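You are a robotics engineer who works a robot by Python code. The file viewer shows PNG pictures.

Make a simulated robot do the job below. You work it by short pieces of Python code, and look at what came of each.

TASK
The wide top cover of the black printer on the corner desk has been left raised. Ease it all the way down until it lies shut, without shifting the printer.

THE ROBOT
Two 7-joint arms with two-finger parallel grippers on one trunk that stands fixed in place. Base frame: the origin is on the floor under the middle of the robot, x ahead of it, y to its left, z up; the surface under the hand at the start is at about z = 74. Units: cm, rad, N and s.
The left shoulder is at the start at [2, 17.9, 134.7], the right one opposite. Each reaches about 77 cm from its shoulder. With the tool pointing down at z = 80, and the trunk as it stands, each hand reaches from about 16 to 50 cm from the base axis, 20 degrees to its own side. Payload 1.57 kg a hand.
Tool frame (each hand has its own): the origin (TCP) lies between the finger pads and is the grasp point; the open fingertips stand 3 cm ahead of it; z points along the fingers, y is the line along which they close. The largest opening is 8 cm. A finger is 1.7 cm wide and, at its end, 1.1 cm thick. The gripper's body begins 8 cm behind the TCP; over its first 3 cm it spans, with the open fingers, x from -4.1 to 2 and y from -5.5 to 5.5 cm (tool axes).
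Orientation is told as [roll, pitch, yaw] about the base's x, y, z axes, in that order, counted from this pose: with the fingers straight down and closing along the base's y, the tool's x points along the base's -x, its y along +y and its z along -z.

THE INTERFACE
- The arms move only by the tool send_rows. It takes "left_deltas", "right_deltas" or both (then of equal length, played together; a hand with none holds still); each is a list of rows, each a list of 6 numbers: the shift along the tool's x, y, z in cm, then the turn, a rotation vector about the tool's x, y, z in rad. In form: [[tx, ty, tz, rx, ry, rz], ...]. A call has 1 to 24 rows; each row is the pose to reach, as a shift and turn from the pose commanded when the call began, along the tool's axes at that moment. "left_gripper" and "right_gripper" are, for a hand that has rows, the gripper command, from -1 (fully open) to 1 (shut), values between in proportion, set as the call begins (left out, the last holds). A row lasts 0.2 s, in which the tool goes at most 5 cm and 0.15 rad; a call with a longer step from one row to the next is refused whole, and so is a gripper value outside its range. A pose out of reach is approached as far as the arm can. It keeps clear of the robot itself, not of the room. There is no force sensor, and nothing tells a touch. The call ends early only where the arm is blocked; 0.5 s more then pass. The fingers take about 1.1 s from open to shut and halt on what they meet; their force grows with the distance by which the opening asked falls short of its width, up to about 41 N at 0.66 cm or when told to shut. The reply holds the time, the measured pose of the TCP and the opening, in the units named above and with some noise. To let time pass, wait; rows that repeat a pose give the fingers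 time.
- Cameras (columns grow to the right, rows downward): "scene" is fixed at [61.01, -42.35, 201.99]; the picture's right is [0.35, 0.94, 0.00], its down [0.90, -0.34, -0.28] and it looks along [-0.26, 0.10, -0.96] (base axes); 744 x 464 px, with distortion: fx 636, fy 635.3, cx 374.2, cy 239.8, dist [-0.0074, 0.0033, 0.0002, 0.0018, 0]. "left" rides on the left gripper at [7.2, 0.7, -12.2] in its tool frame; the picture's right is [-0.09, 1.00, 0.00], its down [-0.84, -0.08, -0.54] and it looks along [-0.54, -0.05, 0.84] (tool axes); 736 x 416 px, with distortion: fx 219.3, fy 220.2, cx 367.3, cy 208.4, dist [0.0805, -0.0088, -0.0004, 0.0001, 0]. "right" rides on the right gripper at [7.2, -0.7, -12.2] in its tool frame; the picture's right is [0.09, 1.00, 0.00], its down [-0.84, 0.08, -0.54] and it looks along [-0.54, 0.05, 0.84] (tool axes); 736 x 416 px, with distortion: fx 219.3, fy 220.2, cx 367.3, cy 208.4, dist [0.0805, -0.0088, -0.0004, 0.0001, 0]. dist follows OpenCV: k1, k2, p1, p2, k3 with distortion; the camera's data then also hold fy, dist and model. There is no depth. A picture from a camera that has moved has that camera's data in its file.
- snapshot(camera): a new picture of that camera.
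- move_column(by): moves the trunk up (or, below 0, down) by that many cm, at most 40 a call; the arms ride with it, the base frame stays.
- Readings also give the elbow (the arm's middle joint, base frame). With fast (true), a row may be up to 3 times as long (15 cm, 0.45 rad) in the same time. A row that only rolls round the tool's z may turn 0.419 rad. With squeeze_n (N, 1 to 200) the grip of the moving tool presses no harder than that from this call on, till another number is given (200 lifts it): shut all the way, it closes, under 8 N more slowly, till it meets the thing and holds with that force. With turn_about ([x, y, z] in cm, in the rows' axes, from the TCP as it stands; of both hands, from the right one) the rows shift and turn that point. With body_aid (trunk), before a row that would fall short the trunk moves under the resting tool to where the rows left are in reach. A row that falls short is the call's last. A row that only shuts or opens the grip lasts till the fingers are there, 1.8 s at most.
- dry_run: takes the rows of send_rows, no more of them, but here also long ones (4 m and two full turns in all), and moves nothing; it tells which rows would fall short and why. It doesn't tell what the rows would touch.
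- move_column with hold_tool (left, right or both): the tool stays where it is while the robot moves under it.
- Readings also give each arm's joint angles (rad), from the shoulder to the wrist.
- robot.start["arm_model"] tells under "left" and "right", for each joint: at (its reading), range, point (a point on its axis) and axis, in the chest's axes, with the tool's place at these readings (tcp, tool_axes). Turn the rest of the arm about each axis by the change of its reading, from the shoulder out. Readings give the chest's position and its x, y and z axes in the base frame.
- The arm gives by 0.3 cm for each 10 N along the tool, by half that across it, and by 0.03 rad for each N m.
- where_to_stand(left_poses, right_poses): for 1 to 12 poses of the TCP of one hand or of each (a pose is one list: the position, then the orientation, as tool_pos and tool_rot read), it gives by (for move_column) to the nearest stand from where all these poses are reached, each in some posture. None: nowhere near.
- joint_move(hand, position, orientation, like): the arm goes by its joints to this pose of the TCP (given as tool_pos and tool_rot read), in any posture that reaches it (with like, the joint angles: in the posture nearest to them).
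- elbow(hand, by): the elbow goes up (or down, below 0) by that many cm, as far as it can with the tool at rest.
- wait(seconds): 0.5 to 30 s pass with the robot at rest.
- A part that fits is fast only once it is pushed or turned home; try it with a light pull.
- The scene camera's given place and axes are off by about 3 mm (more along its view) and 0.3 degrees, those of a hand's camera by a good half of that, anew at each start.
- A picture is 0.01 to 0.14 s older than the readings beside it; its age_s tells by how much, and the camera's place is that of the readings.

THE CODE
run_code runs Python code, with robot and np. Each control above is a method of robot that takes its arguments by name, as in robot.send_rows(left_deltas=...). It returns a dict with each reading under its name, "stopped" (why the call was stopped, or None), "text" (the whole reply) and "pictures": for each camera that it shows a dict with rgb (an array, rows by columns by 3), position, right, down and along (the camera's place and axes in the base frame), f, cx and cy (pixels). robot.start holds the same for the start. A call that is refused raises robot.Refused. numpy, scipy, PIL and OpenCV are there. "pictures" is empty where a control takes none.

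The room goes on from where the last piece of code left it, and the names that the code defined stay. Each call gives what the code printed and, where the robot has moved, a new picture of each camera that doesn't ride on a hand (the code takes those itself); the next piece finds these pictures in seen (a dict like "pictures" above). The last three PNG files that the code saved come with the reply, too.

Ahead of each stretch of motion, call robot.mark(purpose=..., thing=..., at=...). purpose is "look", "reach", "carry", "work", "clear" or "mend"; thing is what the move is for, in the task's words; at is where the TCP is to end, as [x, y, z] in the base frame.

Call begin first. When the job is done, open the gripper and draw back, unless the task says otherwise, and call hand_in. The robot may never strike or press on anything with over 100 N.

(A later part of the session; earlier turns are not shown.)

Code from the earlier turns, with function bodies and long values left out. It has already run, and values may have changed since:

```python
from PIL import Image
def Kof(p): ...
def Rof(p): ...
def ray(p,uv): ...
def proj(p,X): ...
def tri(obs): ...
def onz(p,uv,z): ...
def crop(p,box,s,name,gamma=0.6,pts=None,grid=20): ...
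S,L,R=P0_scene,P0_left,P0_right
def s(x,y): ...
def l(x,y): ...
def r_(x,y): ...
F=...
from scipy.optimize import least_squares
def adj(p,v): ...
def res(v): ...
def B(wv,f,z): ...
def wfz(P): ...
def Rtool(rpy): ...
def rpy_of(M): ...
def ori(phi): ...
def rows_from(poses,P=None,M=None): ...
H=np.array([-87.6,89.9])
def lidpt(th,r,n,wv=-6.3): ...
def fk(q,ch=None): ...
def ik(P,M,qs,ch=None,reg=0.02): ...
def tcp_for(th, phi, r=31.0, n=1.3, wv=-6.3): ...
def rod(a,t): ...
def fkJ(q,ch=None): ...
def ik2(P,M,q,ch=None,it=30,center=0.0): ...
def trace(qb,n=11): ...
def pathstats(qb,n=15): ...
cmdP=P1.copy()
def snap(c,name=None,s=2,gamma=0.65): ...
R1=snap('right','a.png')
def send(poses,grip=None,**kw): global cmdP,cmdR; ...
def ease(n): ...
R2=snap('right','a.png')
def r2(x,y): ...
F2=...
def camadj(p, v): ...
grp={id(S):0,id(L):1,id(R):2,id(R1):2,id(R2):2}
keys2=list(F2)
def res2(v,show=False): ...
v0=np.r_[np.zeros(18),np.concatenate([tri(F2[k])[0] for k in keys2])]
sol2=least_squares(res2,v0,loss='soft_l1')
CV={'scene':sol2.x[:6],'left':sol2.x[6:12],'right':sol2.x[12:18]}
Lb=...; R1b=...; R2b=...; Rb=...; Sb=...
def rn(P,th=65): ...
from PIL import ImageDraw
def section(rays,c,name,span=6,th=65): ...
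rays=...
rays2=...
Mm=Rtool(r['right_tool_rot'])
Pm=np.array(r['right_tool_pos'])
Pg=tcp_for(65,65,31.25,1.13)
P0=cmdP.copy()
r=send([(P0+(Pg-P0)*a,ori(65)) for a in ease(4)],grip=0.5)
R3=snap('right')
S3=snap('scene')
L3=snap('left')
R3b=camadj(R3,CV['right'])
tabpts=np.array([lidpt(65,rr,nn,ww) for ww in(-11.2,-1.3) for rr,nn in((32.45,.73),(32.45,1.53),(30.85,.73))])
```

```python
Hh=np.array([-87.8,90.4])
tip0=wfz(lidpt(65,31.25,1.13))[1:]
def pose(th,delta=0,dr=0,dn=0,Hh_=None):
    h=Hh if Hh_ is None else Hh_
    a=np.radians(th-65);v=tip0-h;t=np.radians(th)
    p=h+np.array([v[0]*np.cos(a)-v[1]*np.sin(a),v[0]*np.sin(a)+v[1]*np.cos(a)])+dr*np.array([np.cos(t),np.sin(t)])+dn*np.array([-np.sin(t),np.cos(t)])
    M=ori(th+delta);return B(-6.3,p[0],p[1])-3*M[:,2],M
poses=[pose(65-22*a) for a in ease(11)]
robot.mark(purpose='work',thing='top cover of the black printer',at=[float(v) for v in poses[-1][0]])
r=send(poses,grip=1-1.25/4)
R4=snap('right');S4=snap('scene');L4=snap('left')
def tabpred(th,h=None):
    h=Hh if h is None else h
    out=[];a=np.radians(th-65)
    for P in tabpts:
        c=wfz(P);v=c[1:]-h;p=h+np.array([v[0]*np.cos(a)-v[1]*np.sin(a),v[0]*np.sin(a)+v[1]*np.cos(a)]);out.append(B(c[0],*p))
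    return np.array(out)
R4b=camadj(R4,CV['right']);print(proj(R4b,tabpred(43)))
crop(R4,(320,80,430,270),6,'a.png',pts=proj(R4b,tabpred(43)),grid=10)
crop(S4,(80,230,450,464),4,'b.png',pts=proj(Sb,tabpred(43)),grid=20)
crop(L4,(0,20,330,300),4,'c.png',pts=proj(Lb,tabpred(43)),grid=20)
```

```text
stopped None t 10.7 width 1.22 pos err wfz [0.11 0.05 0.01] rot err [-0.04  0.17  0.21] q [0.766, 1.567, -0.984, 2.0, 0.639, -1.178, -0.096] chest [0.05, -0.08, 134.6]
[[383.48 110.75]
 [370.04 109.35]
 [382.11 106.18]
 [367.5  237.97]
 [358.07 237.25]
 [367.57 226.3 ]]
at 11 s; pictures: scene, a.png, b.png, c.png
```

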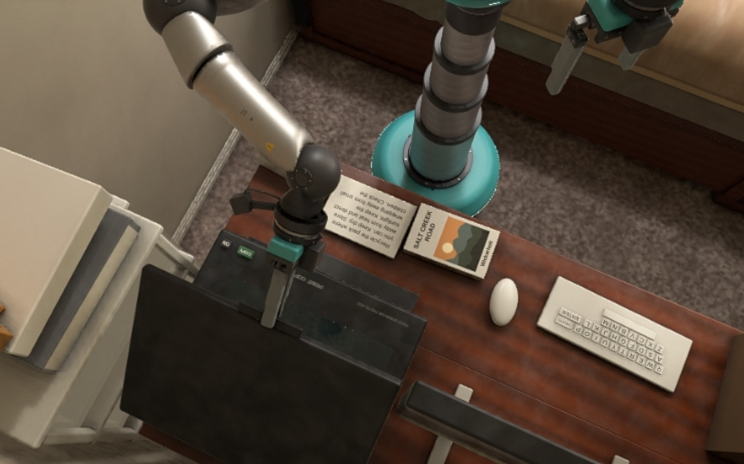

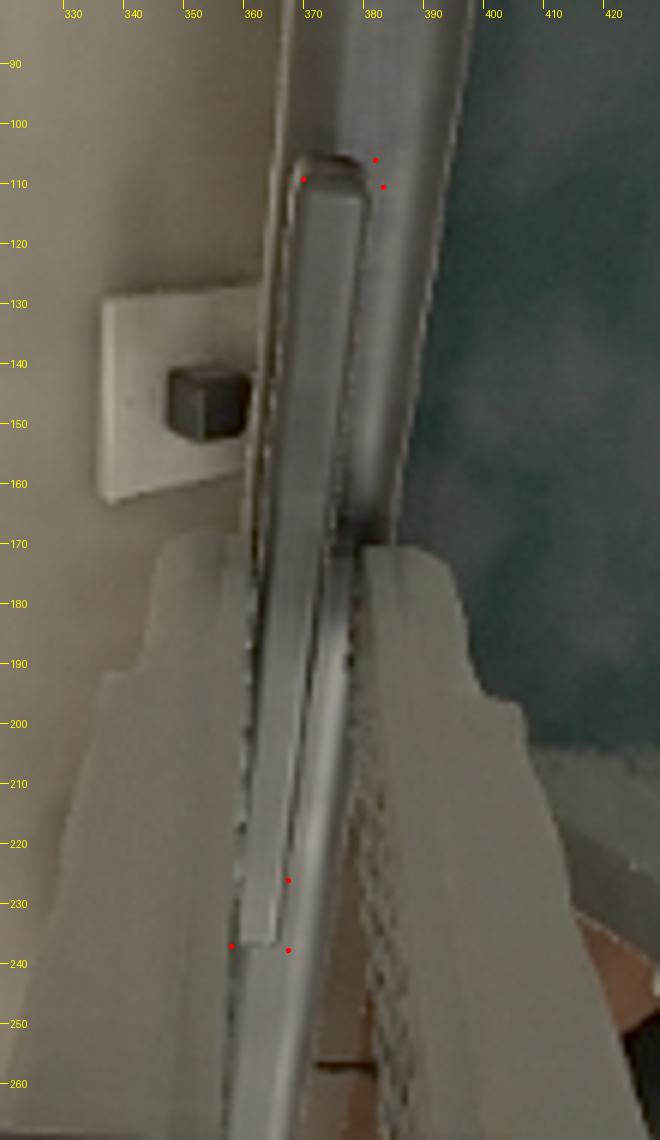

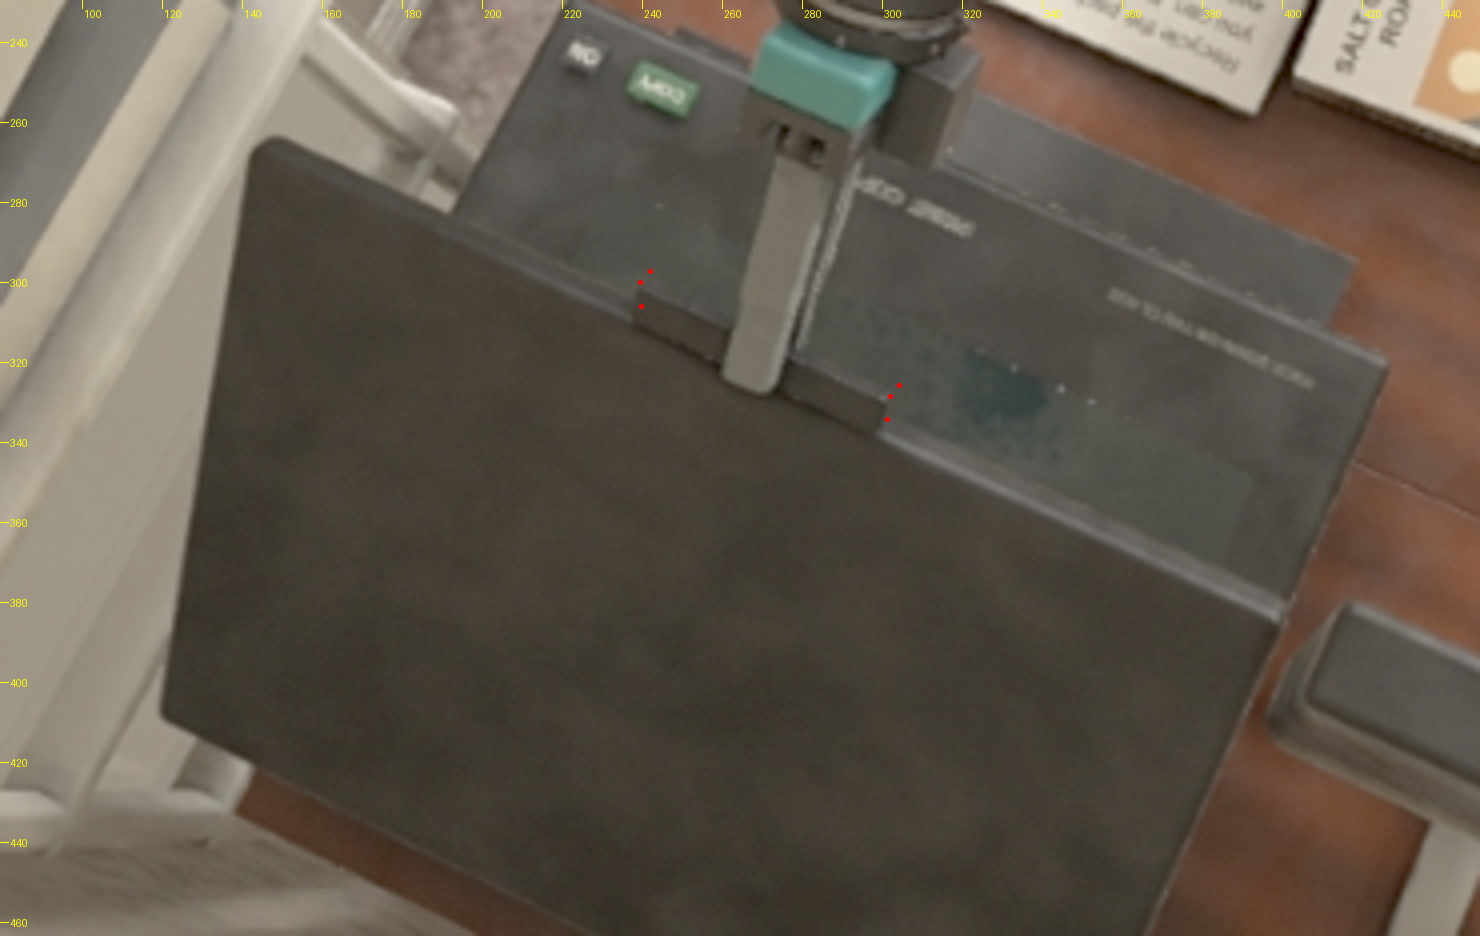

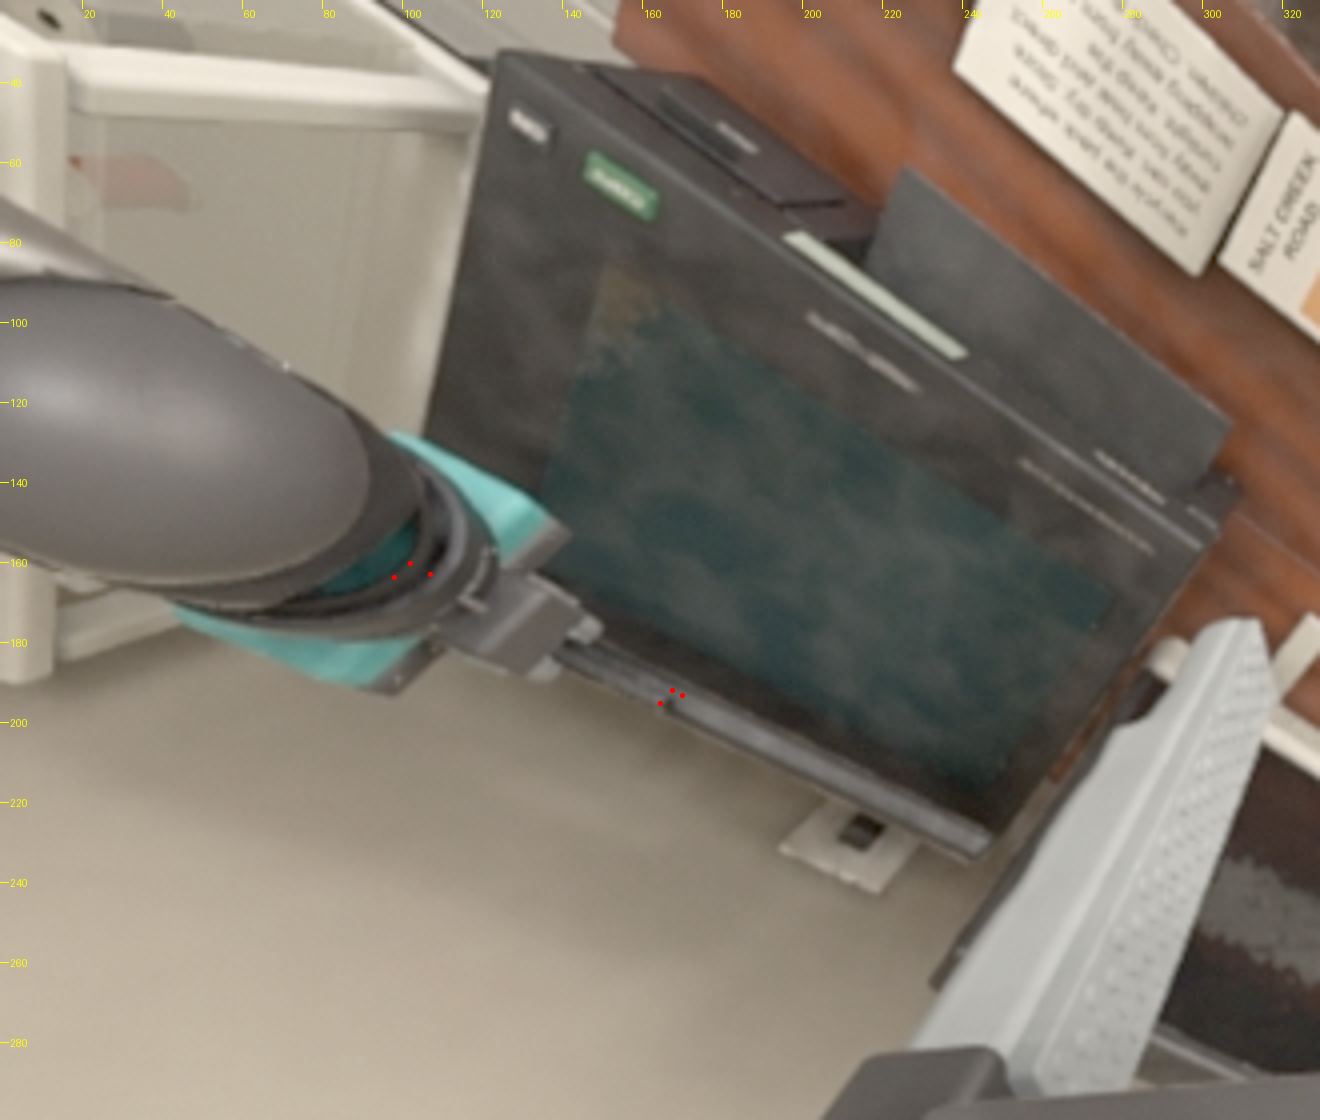

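```python
Hold=Hh.copy();Hh=np.array([-88.0,90.8])
poses=[pose(43-28*a,delta=6*a,Hh_=Hold+(Hh-Hold)*min(1,2*a)) for a in ease(13)]
print(robot.dry_run(right_deltas=rows_from(poses))['text'])
robot.mark(purpose='work',thing='top cover of the black printer',at=[float(v) for v in poses[-1][0]])
r=send(poses)
R5=snap('right');S5=snap('scene');L5=snap('left')
R5b=camadj(R5,CV['right']);print(proj(R5b,tabpred(15)))
crop(R5,(310,80,450,270),6,'a.png',pts=proj(R5b,tabpred(15)),grid=10)
crop(S5,(80,200,450,464),4,'b.png',pts=proj(Sb,tabpred(15)),grid=20)
crop(R5,(0,0,736,416),2,'c.png',grid=50)
```

```text
every row is in reach
stopped None t 13.7 width 1.22 pos err wfz [-0.1   0.01  0.14] rot err [ 0.07  0.11 -0.07] q [0.447, 1.29, -1.365, 2.0, -0.361, -1.461, 0.632] chest [0.06, -0.09, 134.58]
[[386.29 109.78]
 [372.81 108.7 ]
 [382.04 105.07]
 [369.82 238.55]
 [360.33 238.53]
 [367.84 226.69]]
at 14 s; pictures: scene, a.png, b.png, c.png
```

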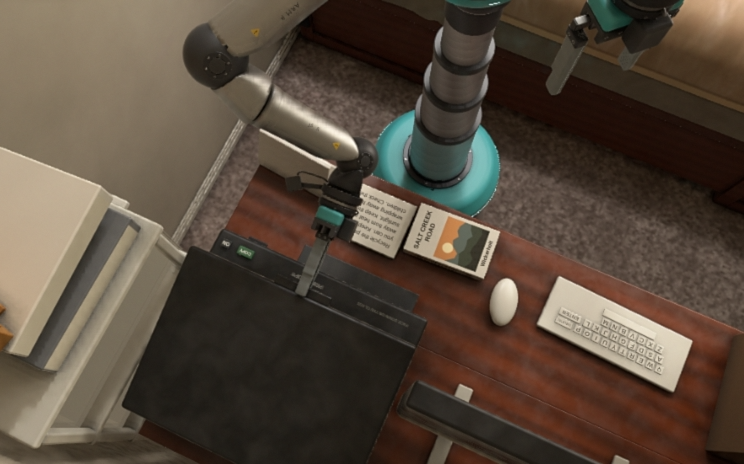

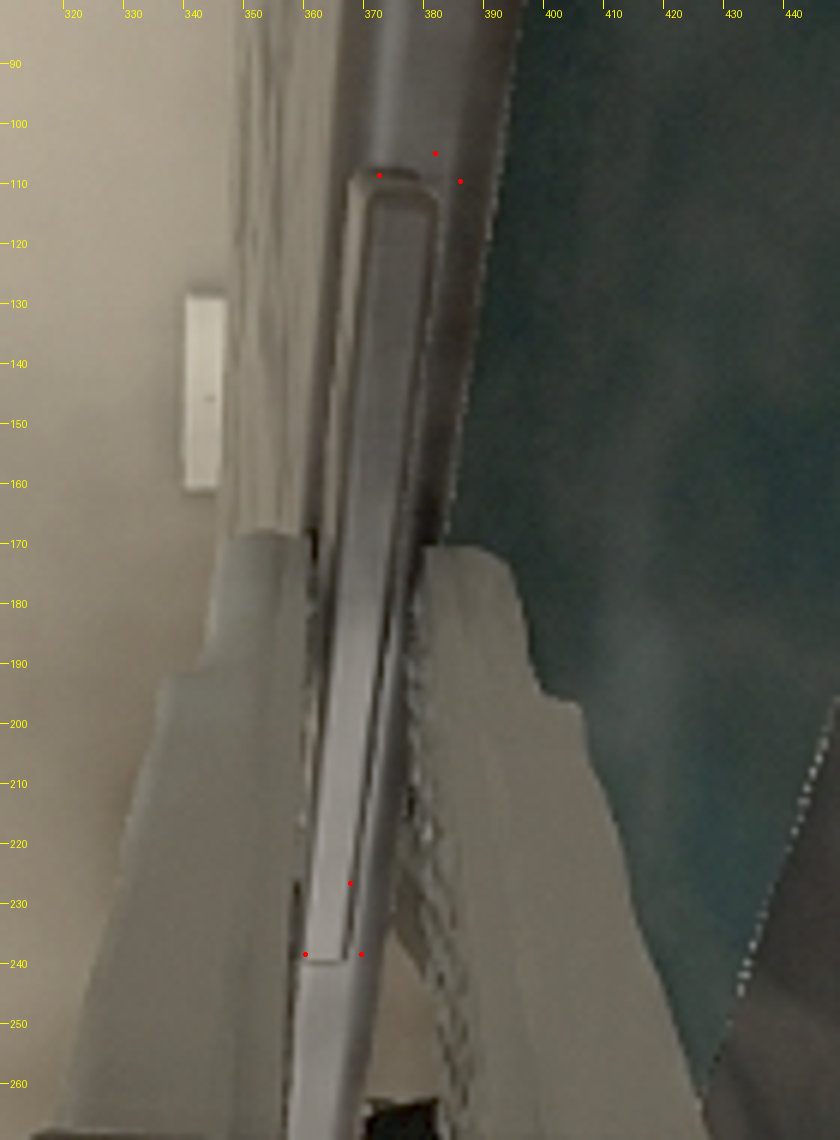

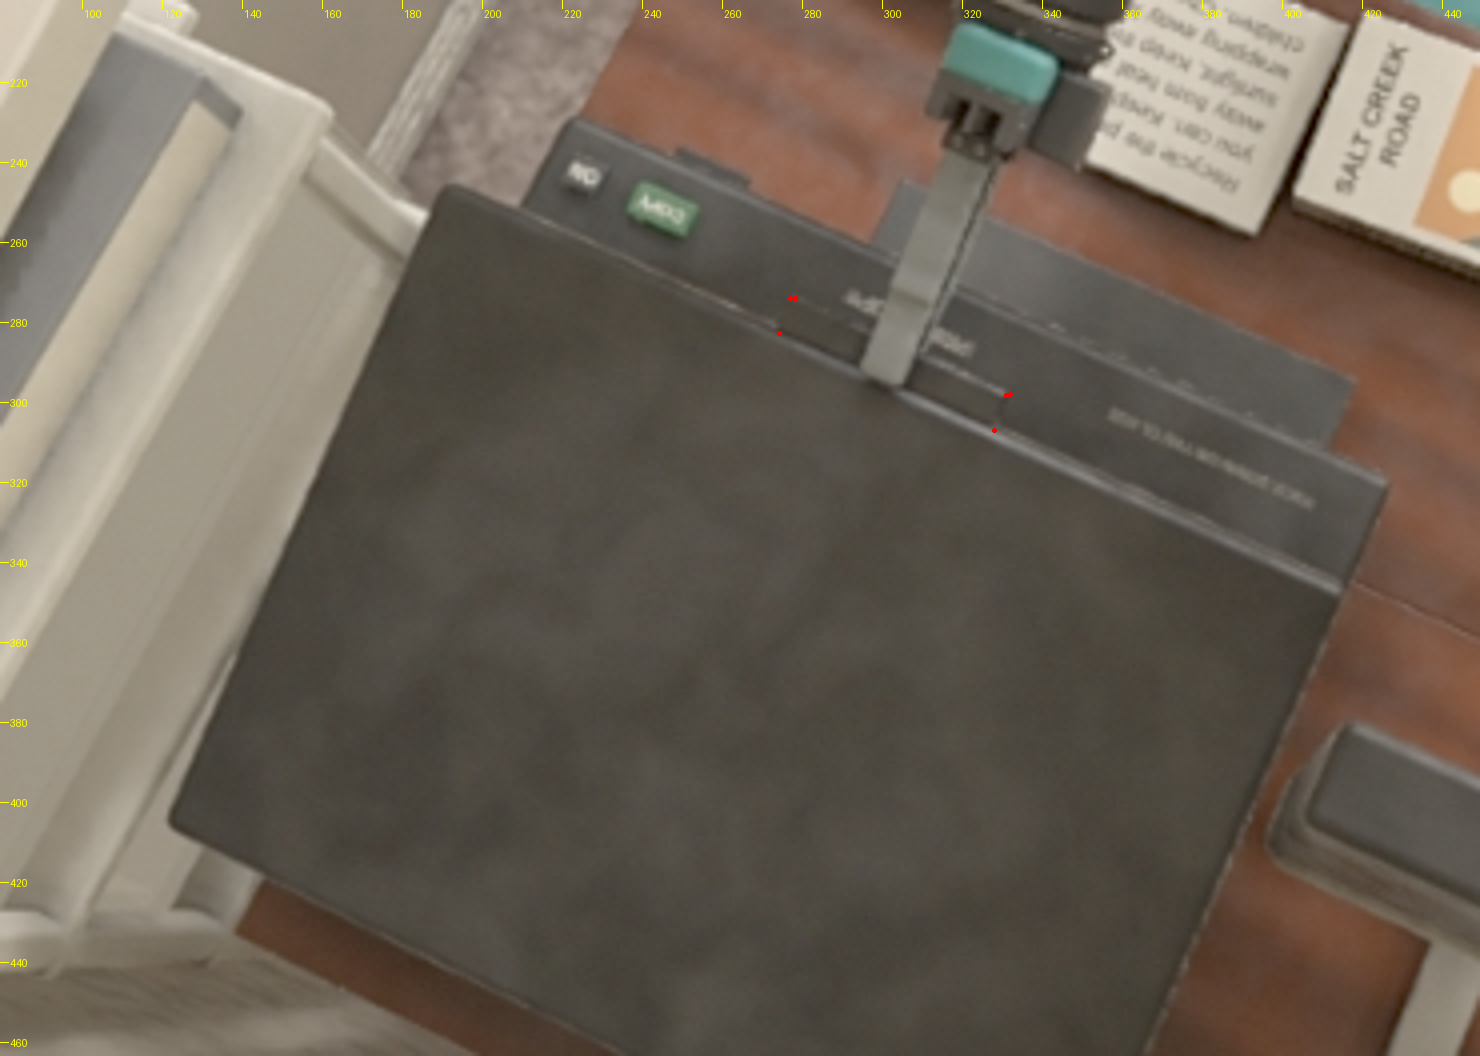

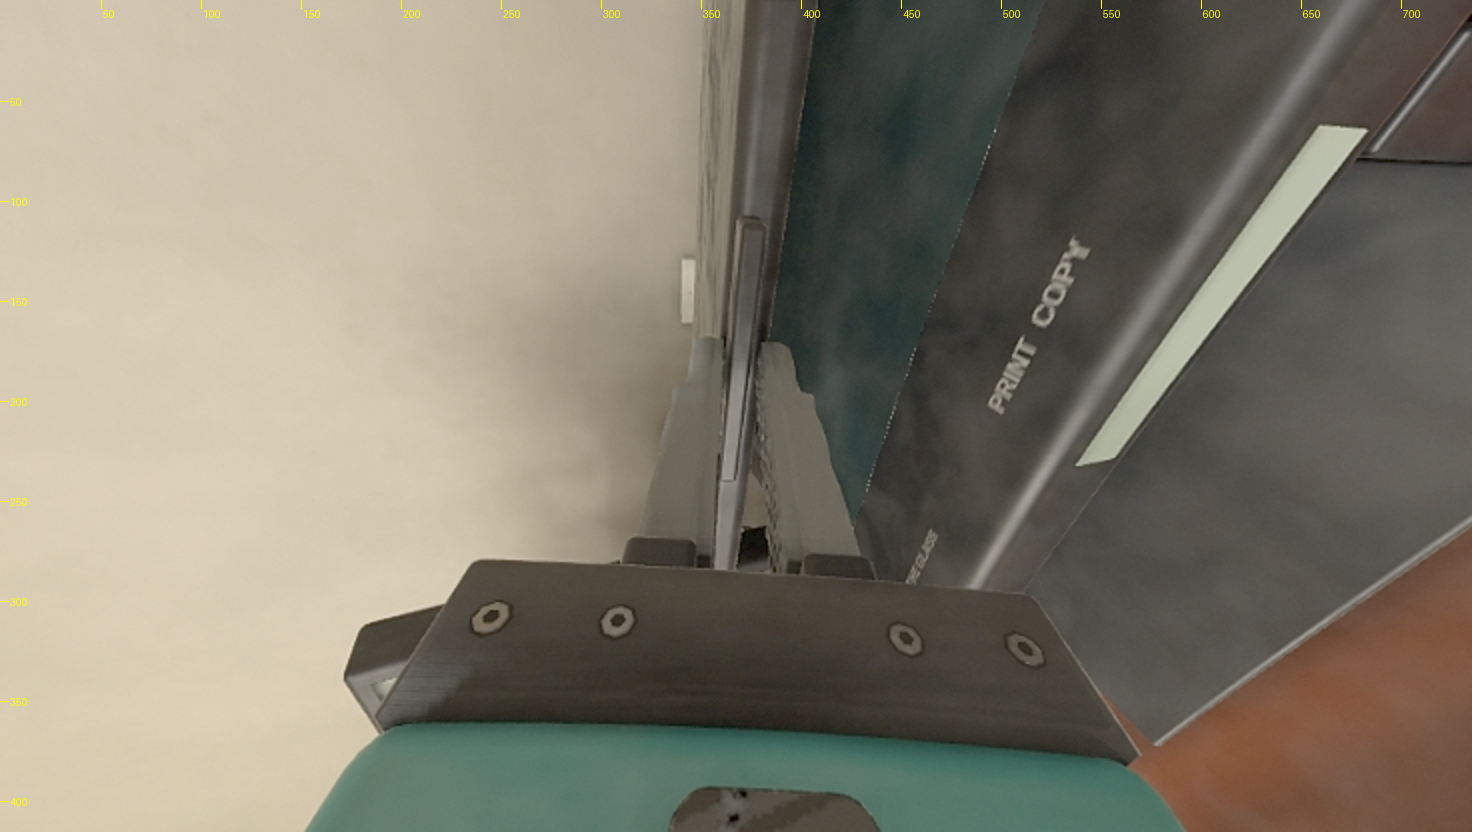

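```python
Mm=Rtool(r['right_tool_rot']);Pm=np.array(r['right_tool_pos'])
def tool_on_x(p,uv,x):
    o,d=ray(p,uv);o=Mm.T@(o-Pm);d=Mm.T@d;return o+d*(x-o[0])/d[0]
for uv in [(380,170),(389,170.3),(394,173.5),(397,186),(400,195),(406.5,197),(408,206),(413,219),(415,232),(421,248),(427,265)]:
    print(uv,tool_on_x(R5b,uv,.85))
for uv in [(360.5,168.5),(349,168),(345.5,173),(343,190),(337,192)]:print(uv,tool_on_x(R5b,uv,.85))
crop(R5,(470,100,570,220),8,'a.png',pts=proj(R5b,np.array([sol2.x[18+3*keys2.index(k):21+3*keys2.index(k)] for k in('pcY','pcP')])),grid=10)
# front edge of the glass, seen from two heights
for p,uvs in ((R5b,[(496,67),(432.5,244)]),(R2b,[(571,59),(496,201.5)]),(camadj(R4,CV['right']),[])):
    for uv in uvs:print(wfz(onz(p,uv,89.85)),wfz(onz(p,uv,89.35)))
print('tip now',wfz(Pm+Mm@np.array([0,0,3.])))
print([wfz(p) for p in tabpred(0.3)])
```

```text
(380, 170) [0.85 0.79 2.4 ]
(389, 170.3) [0.85 1.44 2.48]
(394, 173.5) [0.85 1.76 1.99]
(397, 186) [0.85 1.76 0.12]
(400, 195) [ 0.85  1.81 -1.  ]
(406.5, 197) [ 0.85  2.17 -1.18]
(408, 206) [ 0.85  2.11 -2.15]
(413, 219) [ 0.85  2.18 -3.33]
(415, 232) [ 0.85  2.09 -4.35]
(421, 248) [ 0.85  2.15 -5.37]
(427, 265) [ 0.85  2.19 -6.28]
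(360.5, 168.5) [ 0.85 -0.59  2.37]
(349, 168) [ 0.85 -1.4   2.28]
(345.5, 173) [ 0.85 -1.57  1.4 ]
(343, 190) [ 0.85 -1.51 -0.96]
(337, 192) [ 0.85 -1.82 -1.25]
[-13.67 -59.28  89.85] [-13.68 -59.76  89.35]
[  3.32 -59.39  89.85] [  3.86 -59.87  89.35]
[-15.33 -59.51  89.85] [-15.35 -59.42  89.35]
[  7.13 -59.59  89.85] [  7.36 -59.5   89.35]
tip now [ -6.41 -58.52  99.23]
[array([-11.2 , -56.2 ,  90.95]), array([-11.2 , -56.2 ,  91.75]), array([-11.2 , -57.8 ,  90.95]), array([ -1.3 , -56.2 ,  90.95]), array([ -1.3 , -56.2 ,  91.75]), array([ -1.3 , -57.8 ,  90.95])]
at 14 s; pictures: a.png
```

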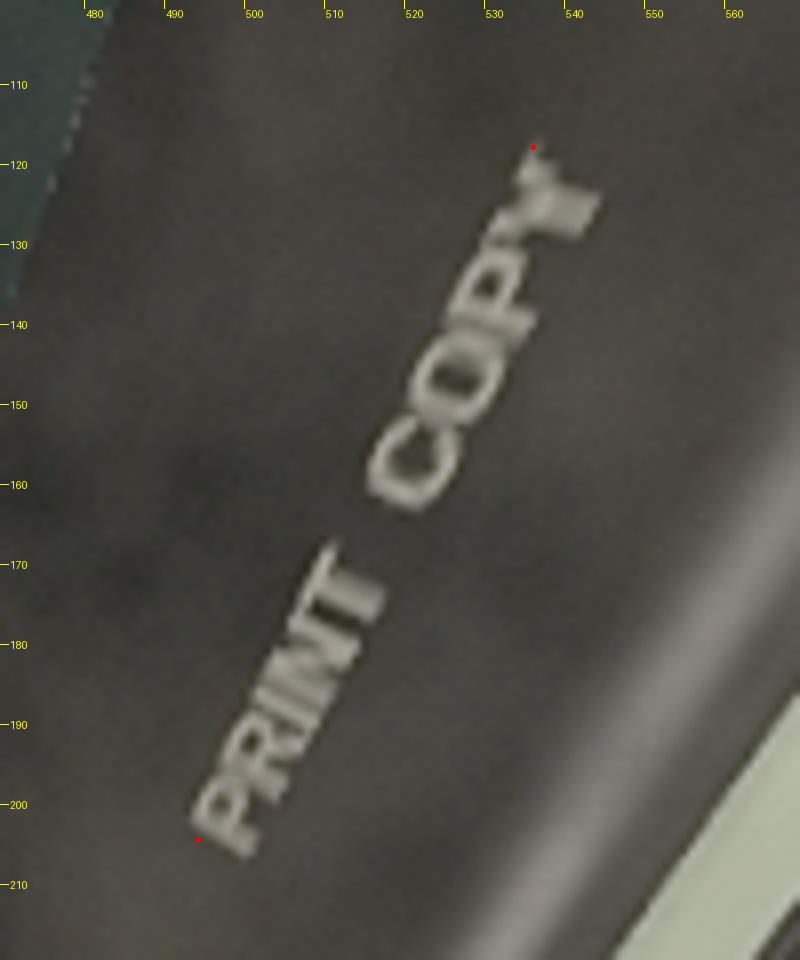

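```python
G=1.22
def poseU(th,phi,d):
    # inner corner of the upper fingertip on top of the tab, d cm in from its tip
    v=wfz(lidpt(65,32.45-d,1.53))[1:]-Hh;a=np.radians(th-65)
    p=Hh+np.array([v[0]*np.cos(a)-v[1]*np.sin(a),v[0]*np.sin(a)+v[1]*np.cos(a)])
    M=ori(phi);return B(-6.3,*p)-M@np.array([0,-G/2,3.]),M
print('start mismatch',wfz(poseU(15.38,21,1.26)[0]-cmdP))
poses=[poseU(15.38+(1.5-15.38)*a,21+7*a,1.26-.31*a) for a in ease(10)]
def low(P,M): return wfz(P+M@np.array([0,G/2+1.1,3.]))[2]
print([round(low(*p),2) for p in poses])
fin=[poseU(1.5-1.85*a,28+24*a,.95-.15*a) for a in ease(6)]
print([round(low(*p),2) for p in fin])
print(robot.dry_run(right_deltas=rows_from(poses+fin))['text'])
robot.mark(purpose='work',thing='top cover of the black printer',at=[float(v) for v in poses[-1][0]])
r=send(poses)
R6=snap('right');S6=snap('scene');L6=snap('left')
R6b=camadj(R6,CV['right']);print(proj(R6b,tabpred(1.5)))
crop(R6,(310,80,450,270),6,'a.png',pts=proj(R6b,tabpred(1.5)),grid=10)
crop(L6,(80,20,330,260),5,'b.png',pts=proj(Lb,tabpred(1.5)),grid=20)
crop(R6,(0,0,736,416),2,'c.png',grid=50)
```

```text
start mismatch [ 0. -0. -0.]
[np.float64(97.1), np.float64(96.5), np.float64(95.75), np.float64(94.89), np.float64(93.97), np.float64(93.05), np.float64(92.17), np.float64(91.39), np.float64(90.76), np.float64(90.35)]
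[np.float64(90.29), np.float64(90.21), np.float64(90.12), np.float64(90.05), np.float64(90.0), np.float64(89.97)]
every row is in reach
stopped None t 16.1 width 1.23 pos err wfz [-0.07 -0.02  0.03] rot err [-0.22  0.23  0.1 ] q [0.387, 1.175, -1.381, 1.836, -0.342, -1.358, 0.682] chest [0.07, -0.08, 134.58]
[[383.11 110.49]
 [371.59 110.34]
 [371.37 105.56]
 [367.89 234.88]
 [359.51 236.95]
 [360.24 224.25]]
at 16 s; pictures: scene, a.png, b.png, c.png
```

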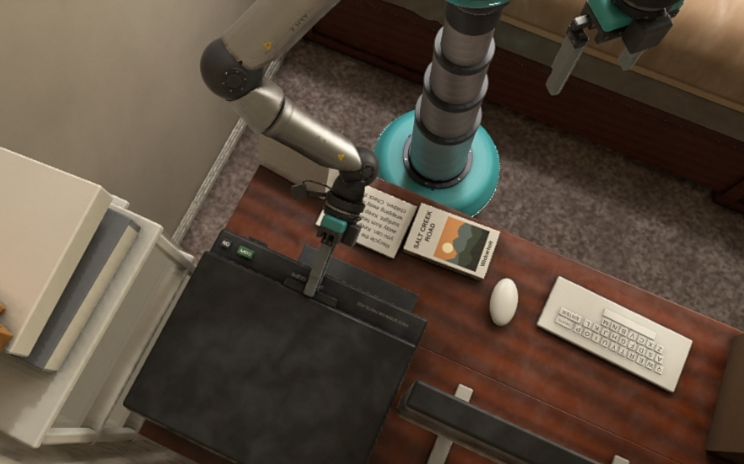

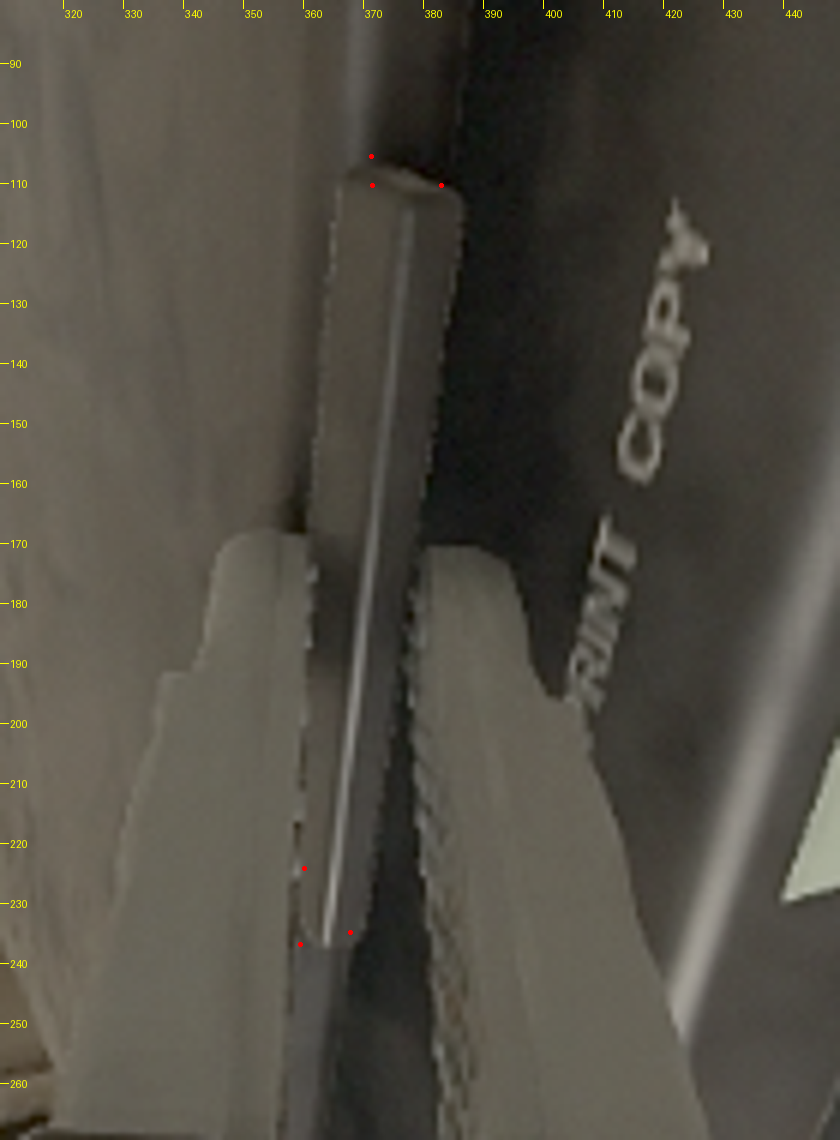

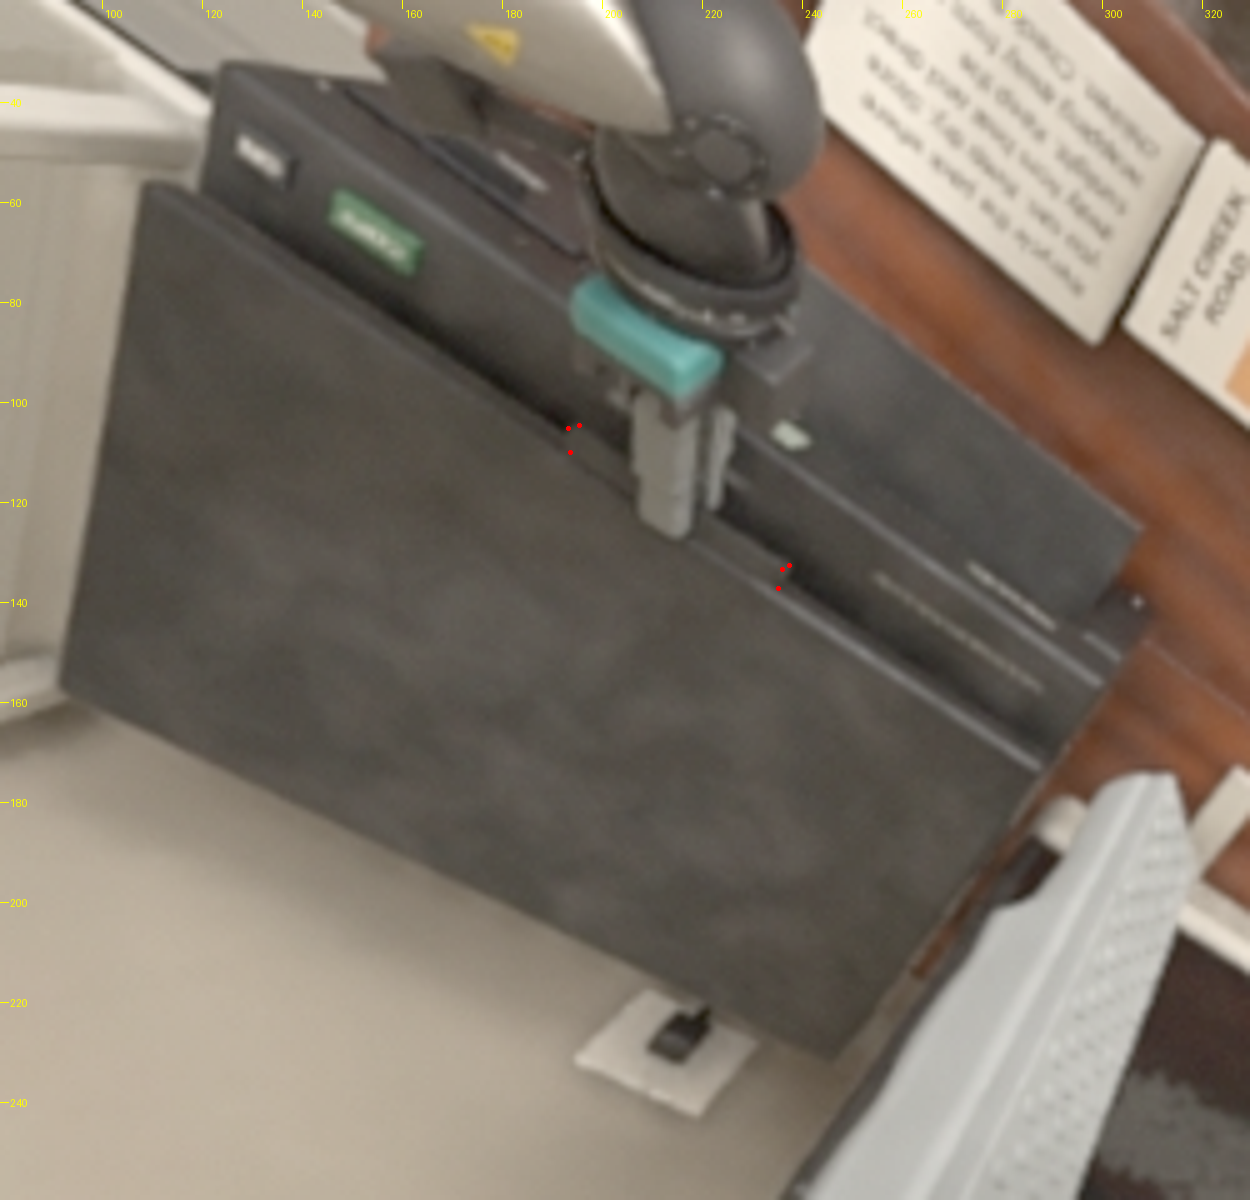

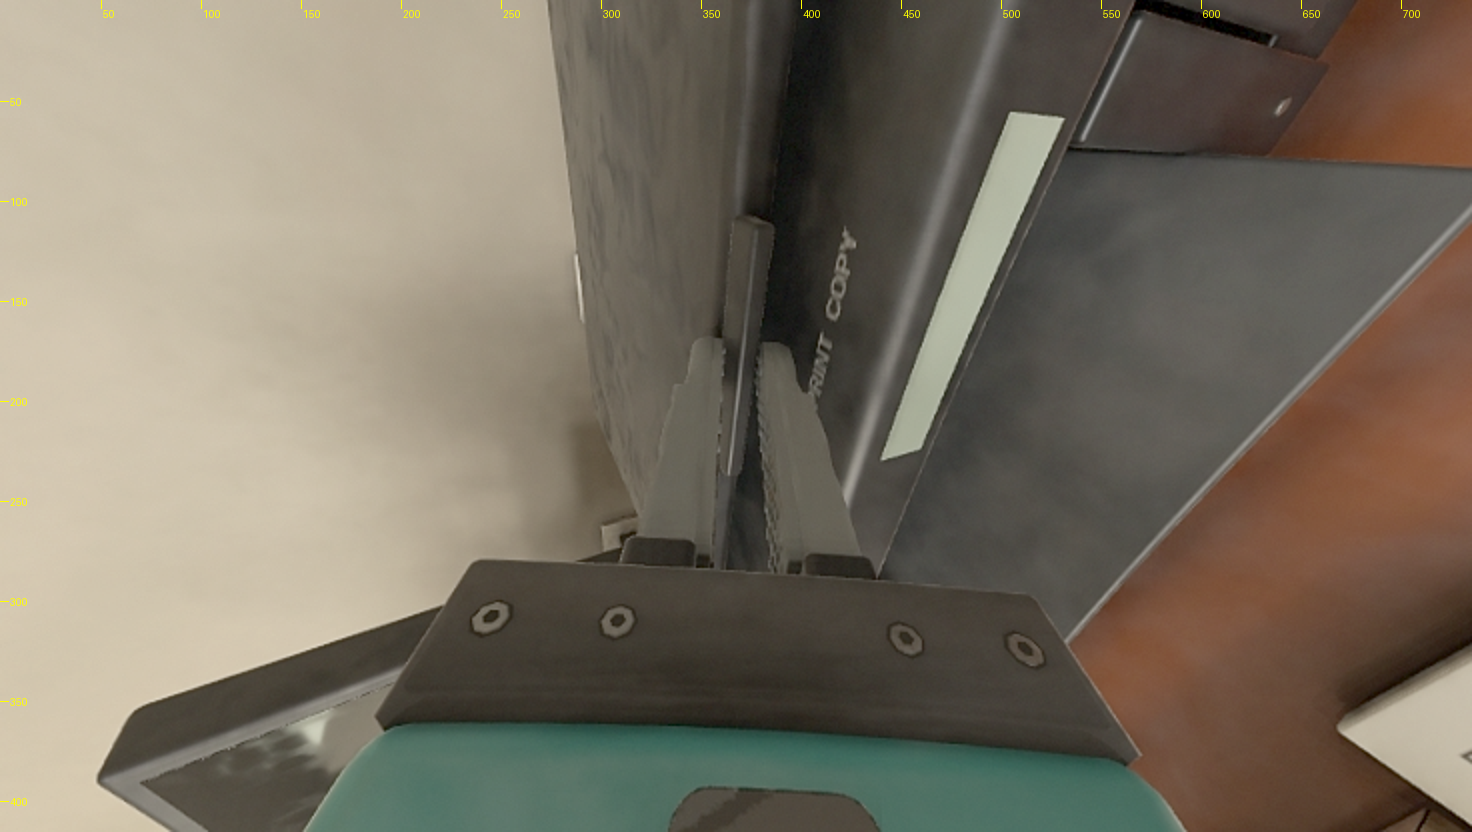

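```python
for nm,o in {'Y tip':[(R5b,(536.3,117.3)),(R6b,(422,113)),(R2b,(592.7,96.5))],'T tip':[(R5b,(511.3,167.3)),(R6b,(410,165.7))],'Y foot':[(R5b,(544.3,123.7)),(R6b,(427.5,120.5))]}.items():
    P,e=tri(o);print(nm,wfz(P),e)
crop(R6,(340,0,440,130),8,'a.png',grid=10,gamma=0.35)
rays=[('lid low',R6b,(386.7,90),'red'),('tab low',R6b,(384,130),'orange'),('tab hl',R6b,(375.3,130),'cyan'),('tab base',R6b,(364,130),'blue'),('Ytip',R6b,(422,113),'green')]
section(rays,(31,.5),'b.png',span=5,th=0)
Mm=Rtool(r['right_tool_rot']);Pm=np.array(r['right_tool_pos'])
for y in(-1.71,-.61,.61,1.71):print(y,wfz(Pm+Mm@np.array([0,y,3.])),rn(Pm+Mm@np.array([0,y,3.]),0))
print([rn(p,0) for p in tabpred(1.5)[:3]])
```

```text
Y tip [-11.29 -54.96  89.64] [array([ 1.3, -0.9]), array([-0.5, -0.1]), array([-0.4,  0.5])]
T tip [ -7.92 -55.    89.61] [array([0. , 0.1]), array([ 0. , -0.1])]
Y foot [-10.97 -54.46  89.48] [array([0., 0.]), array([ 0., -0.])]
-1.71 [ -6.37 -57.71  93.4 ] [29.89  3.5 ]
-0.61 [ -6.37 -57.2   92.43] [30.4   2.53]
0.61 [ -6.38 -56.63  91.35] [30.97  1.45]
1.71 [ -6.38 -56.12  90.38] [31.48  0.48]
[array([31.39,  1.72]), array([31.37,  2.52]), array([29.79,  1.68])]
at 16 s; pictures: a.png, b.png
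```

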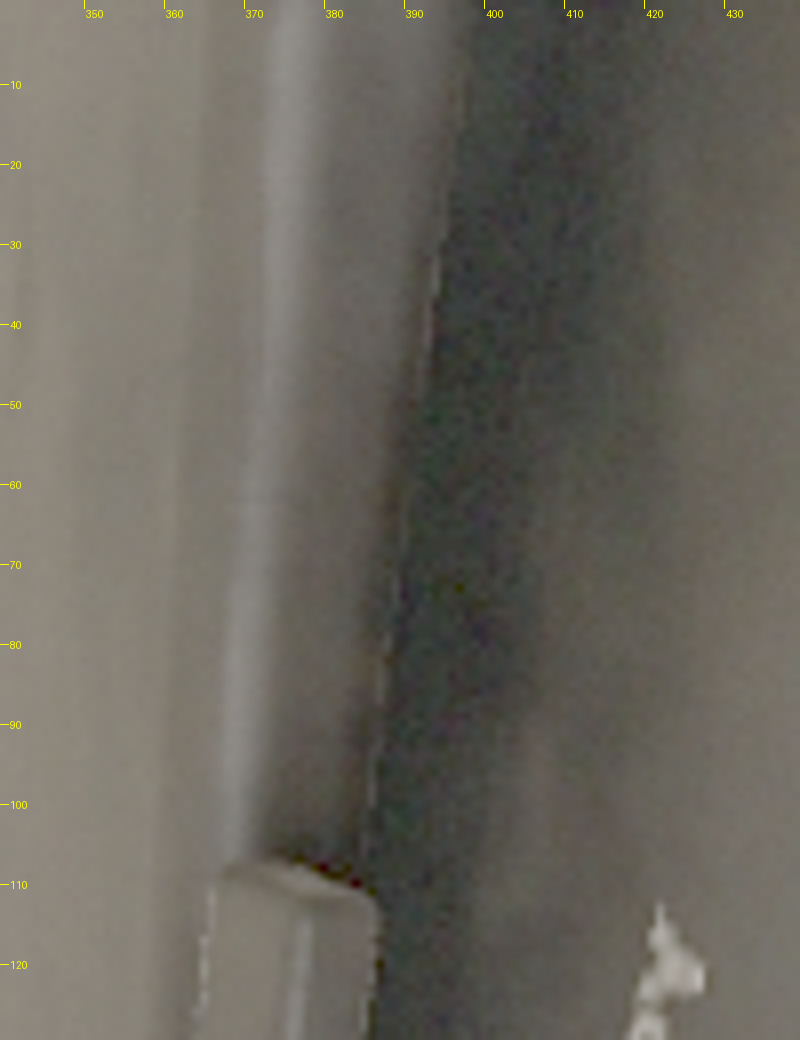

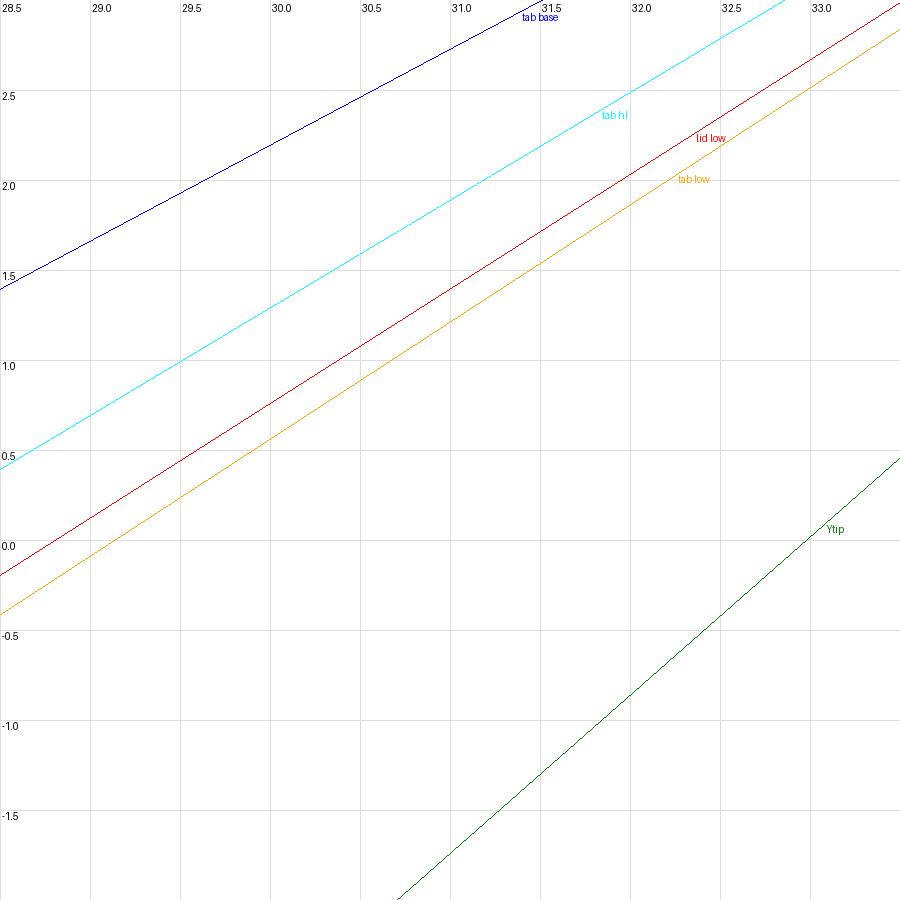

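```python
fin=[poseU(1.5-2.0*a,28+26*a,.95-.25*min(1,1.5*a)) for a in ease(7)]
print([round(low(*p),2) for p in fin])
robot.mark(purpose='work',thing='top cover of the black printer',at=[float(v) for v in fin[-1][0]])
r=send(fin)
R7=snap('right');S7=snap('scene');L7=snap('left')
R7b=camadj(R7,CV['right']);print(proj(R7b,tabpred(0)))
crop(R7,(310,80,450,270),6,'a.png',pts=proj(R7b,tabpred(0)),grid=10)
crop(L7,(80,20,330,260),5,'b.png',pts=proj(Lb,tabpred(0)),grid=20)
crop(R7,(0,0,736,416),2,'c.png',grid=50)
```

```text
[np.float64(90.3), np.float64(90.22), np.float64(90.14), np.float64(90.07), np.float64(90.01), np.float64(89.97), np.float64(89.95)]
stopped None t 17.9 width 1.27 pos err wfz [0.1  0.01 0.46] rot err [-0.61 -0.23 -0.3 ] q [0.536, 1.344, -1.29, 1.901, 0.309, -1.037, 0.319] chest [-0.13, 0.23, 134.52]
[[383.7  106.04]
 [376.59 107.05]
 [363.96 101.9 ]
 [369.67 228.06]
 [364.24 232.26]
 [355.86 220.72]]
at 18 s; pictures: scene, a.png, b.png, c.png
```

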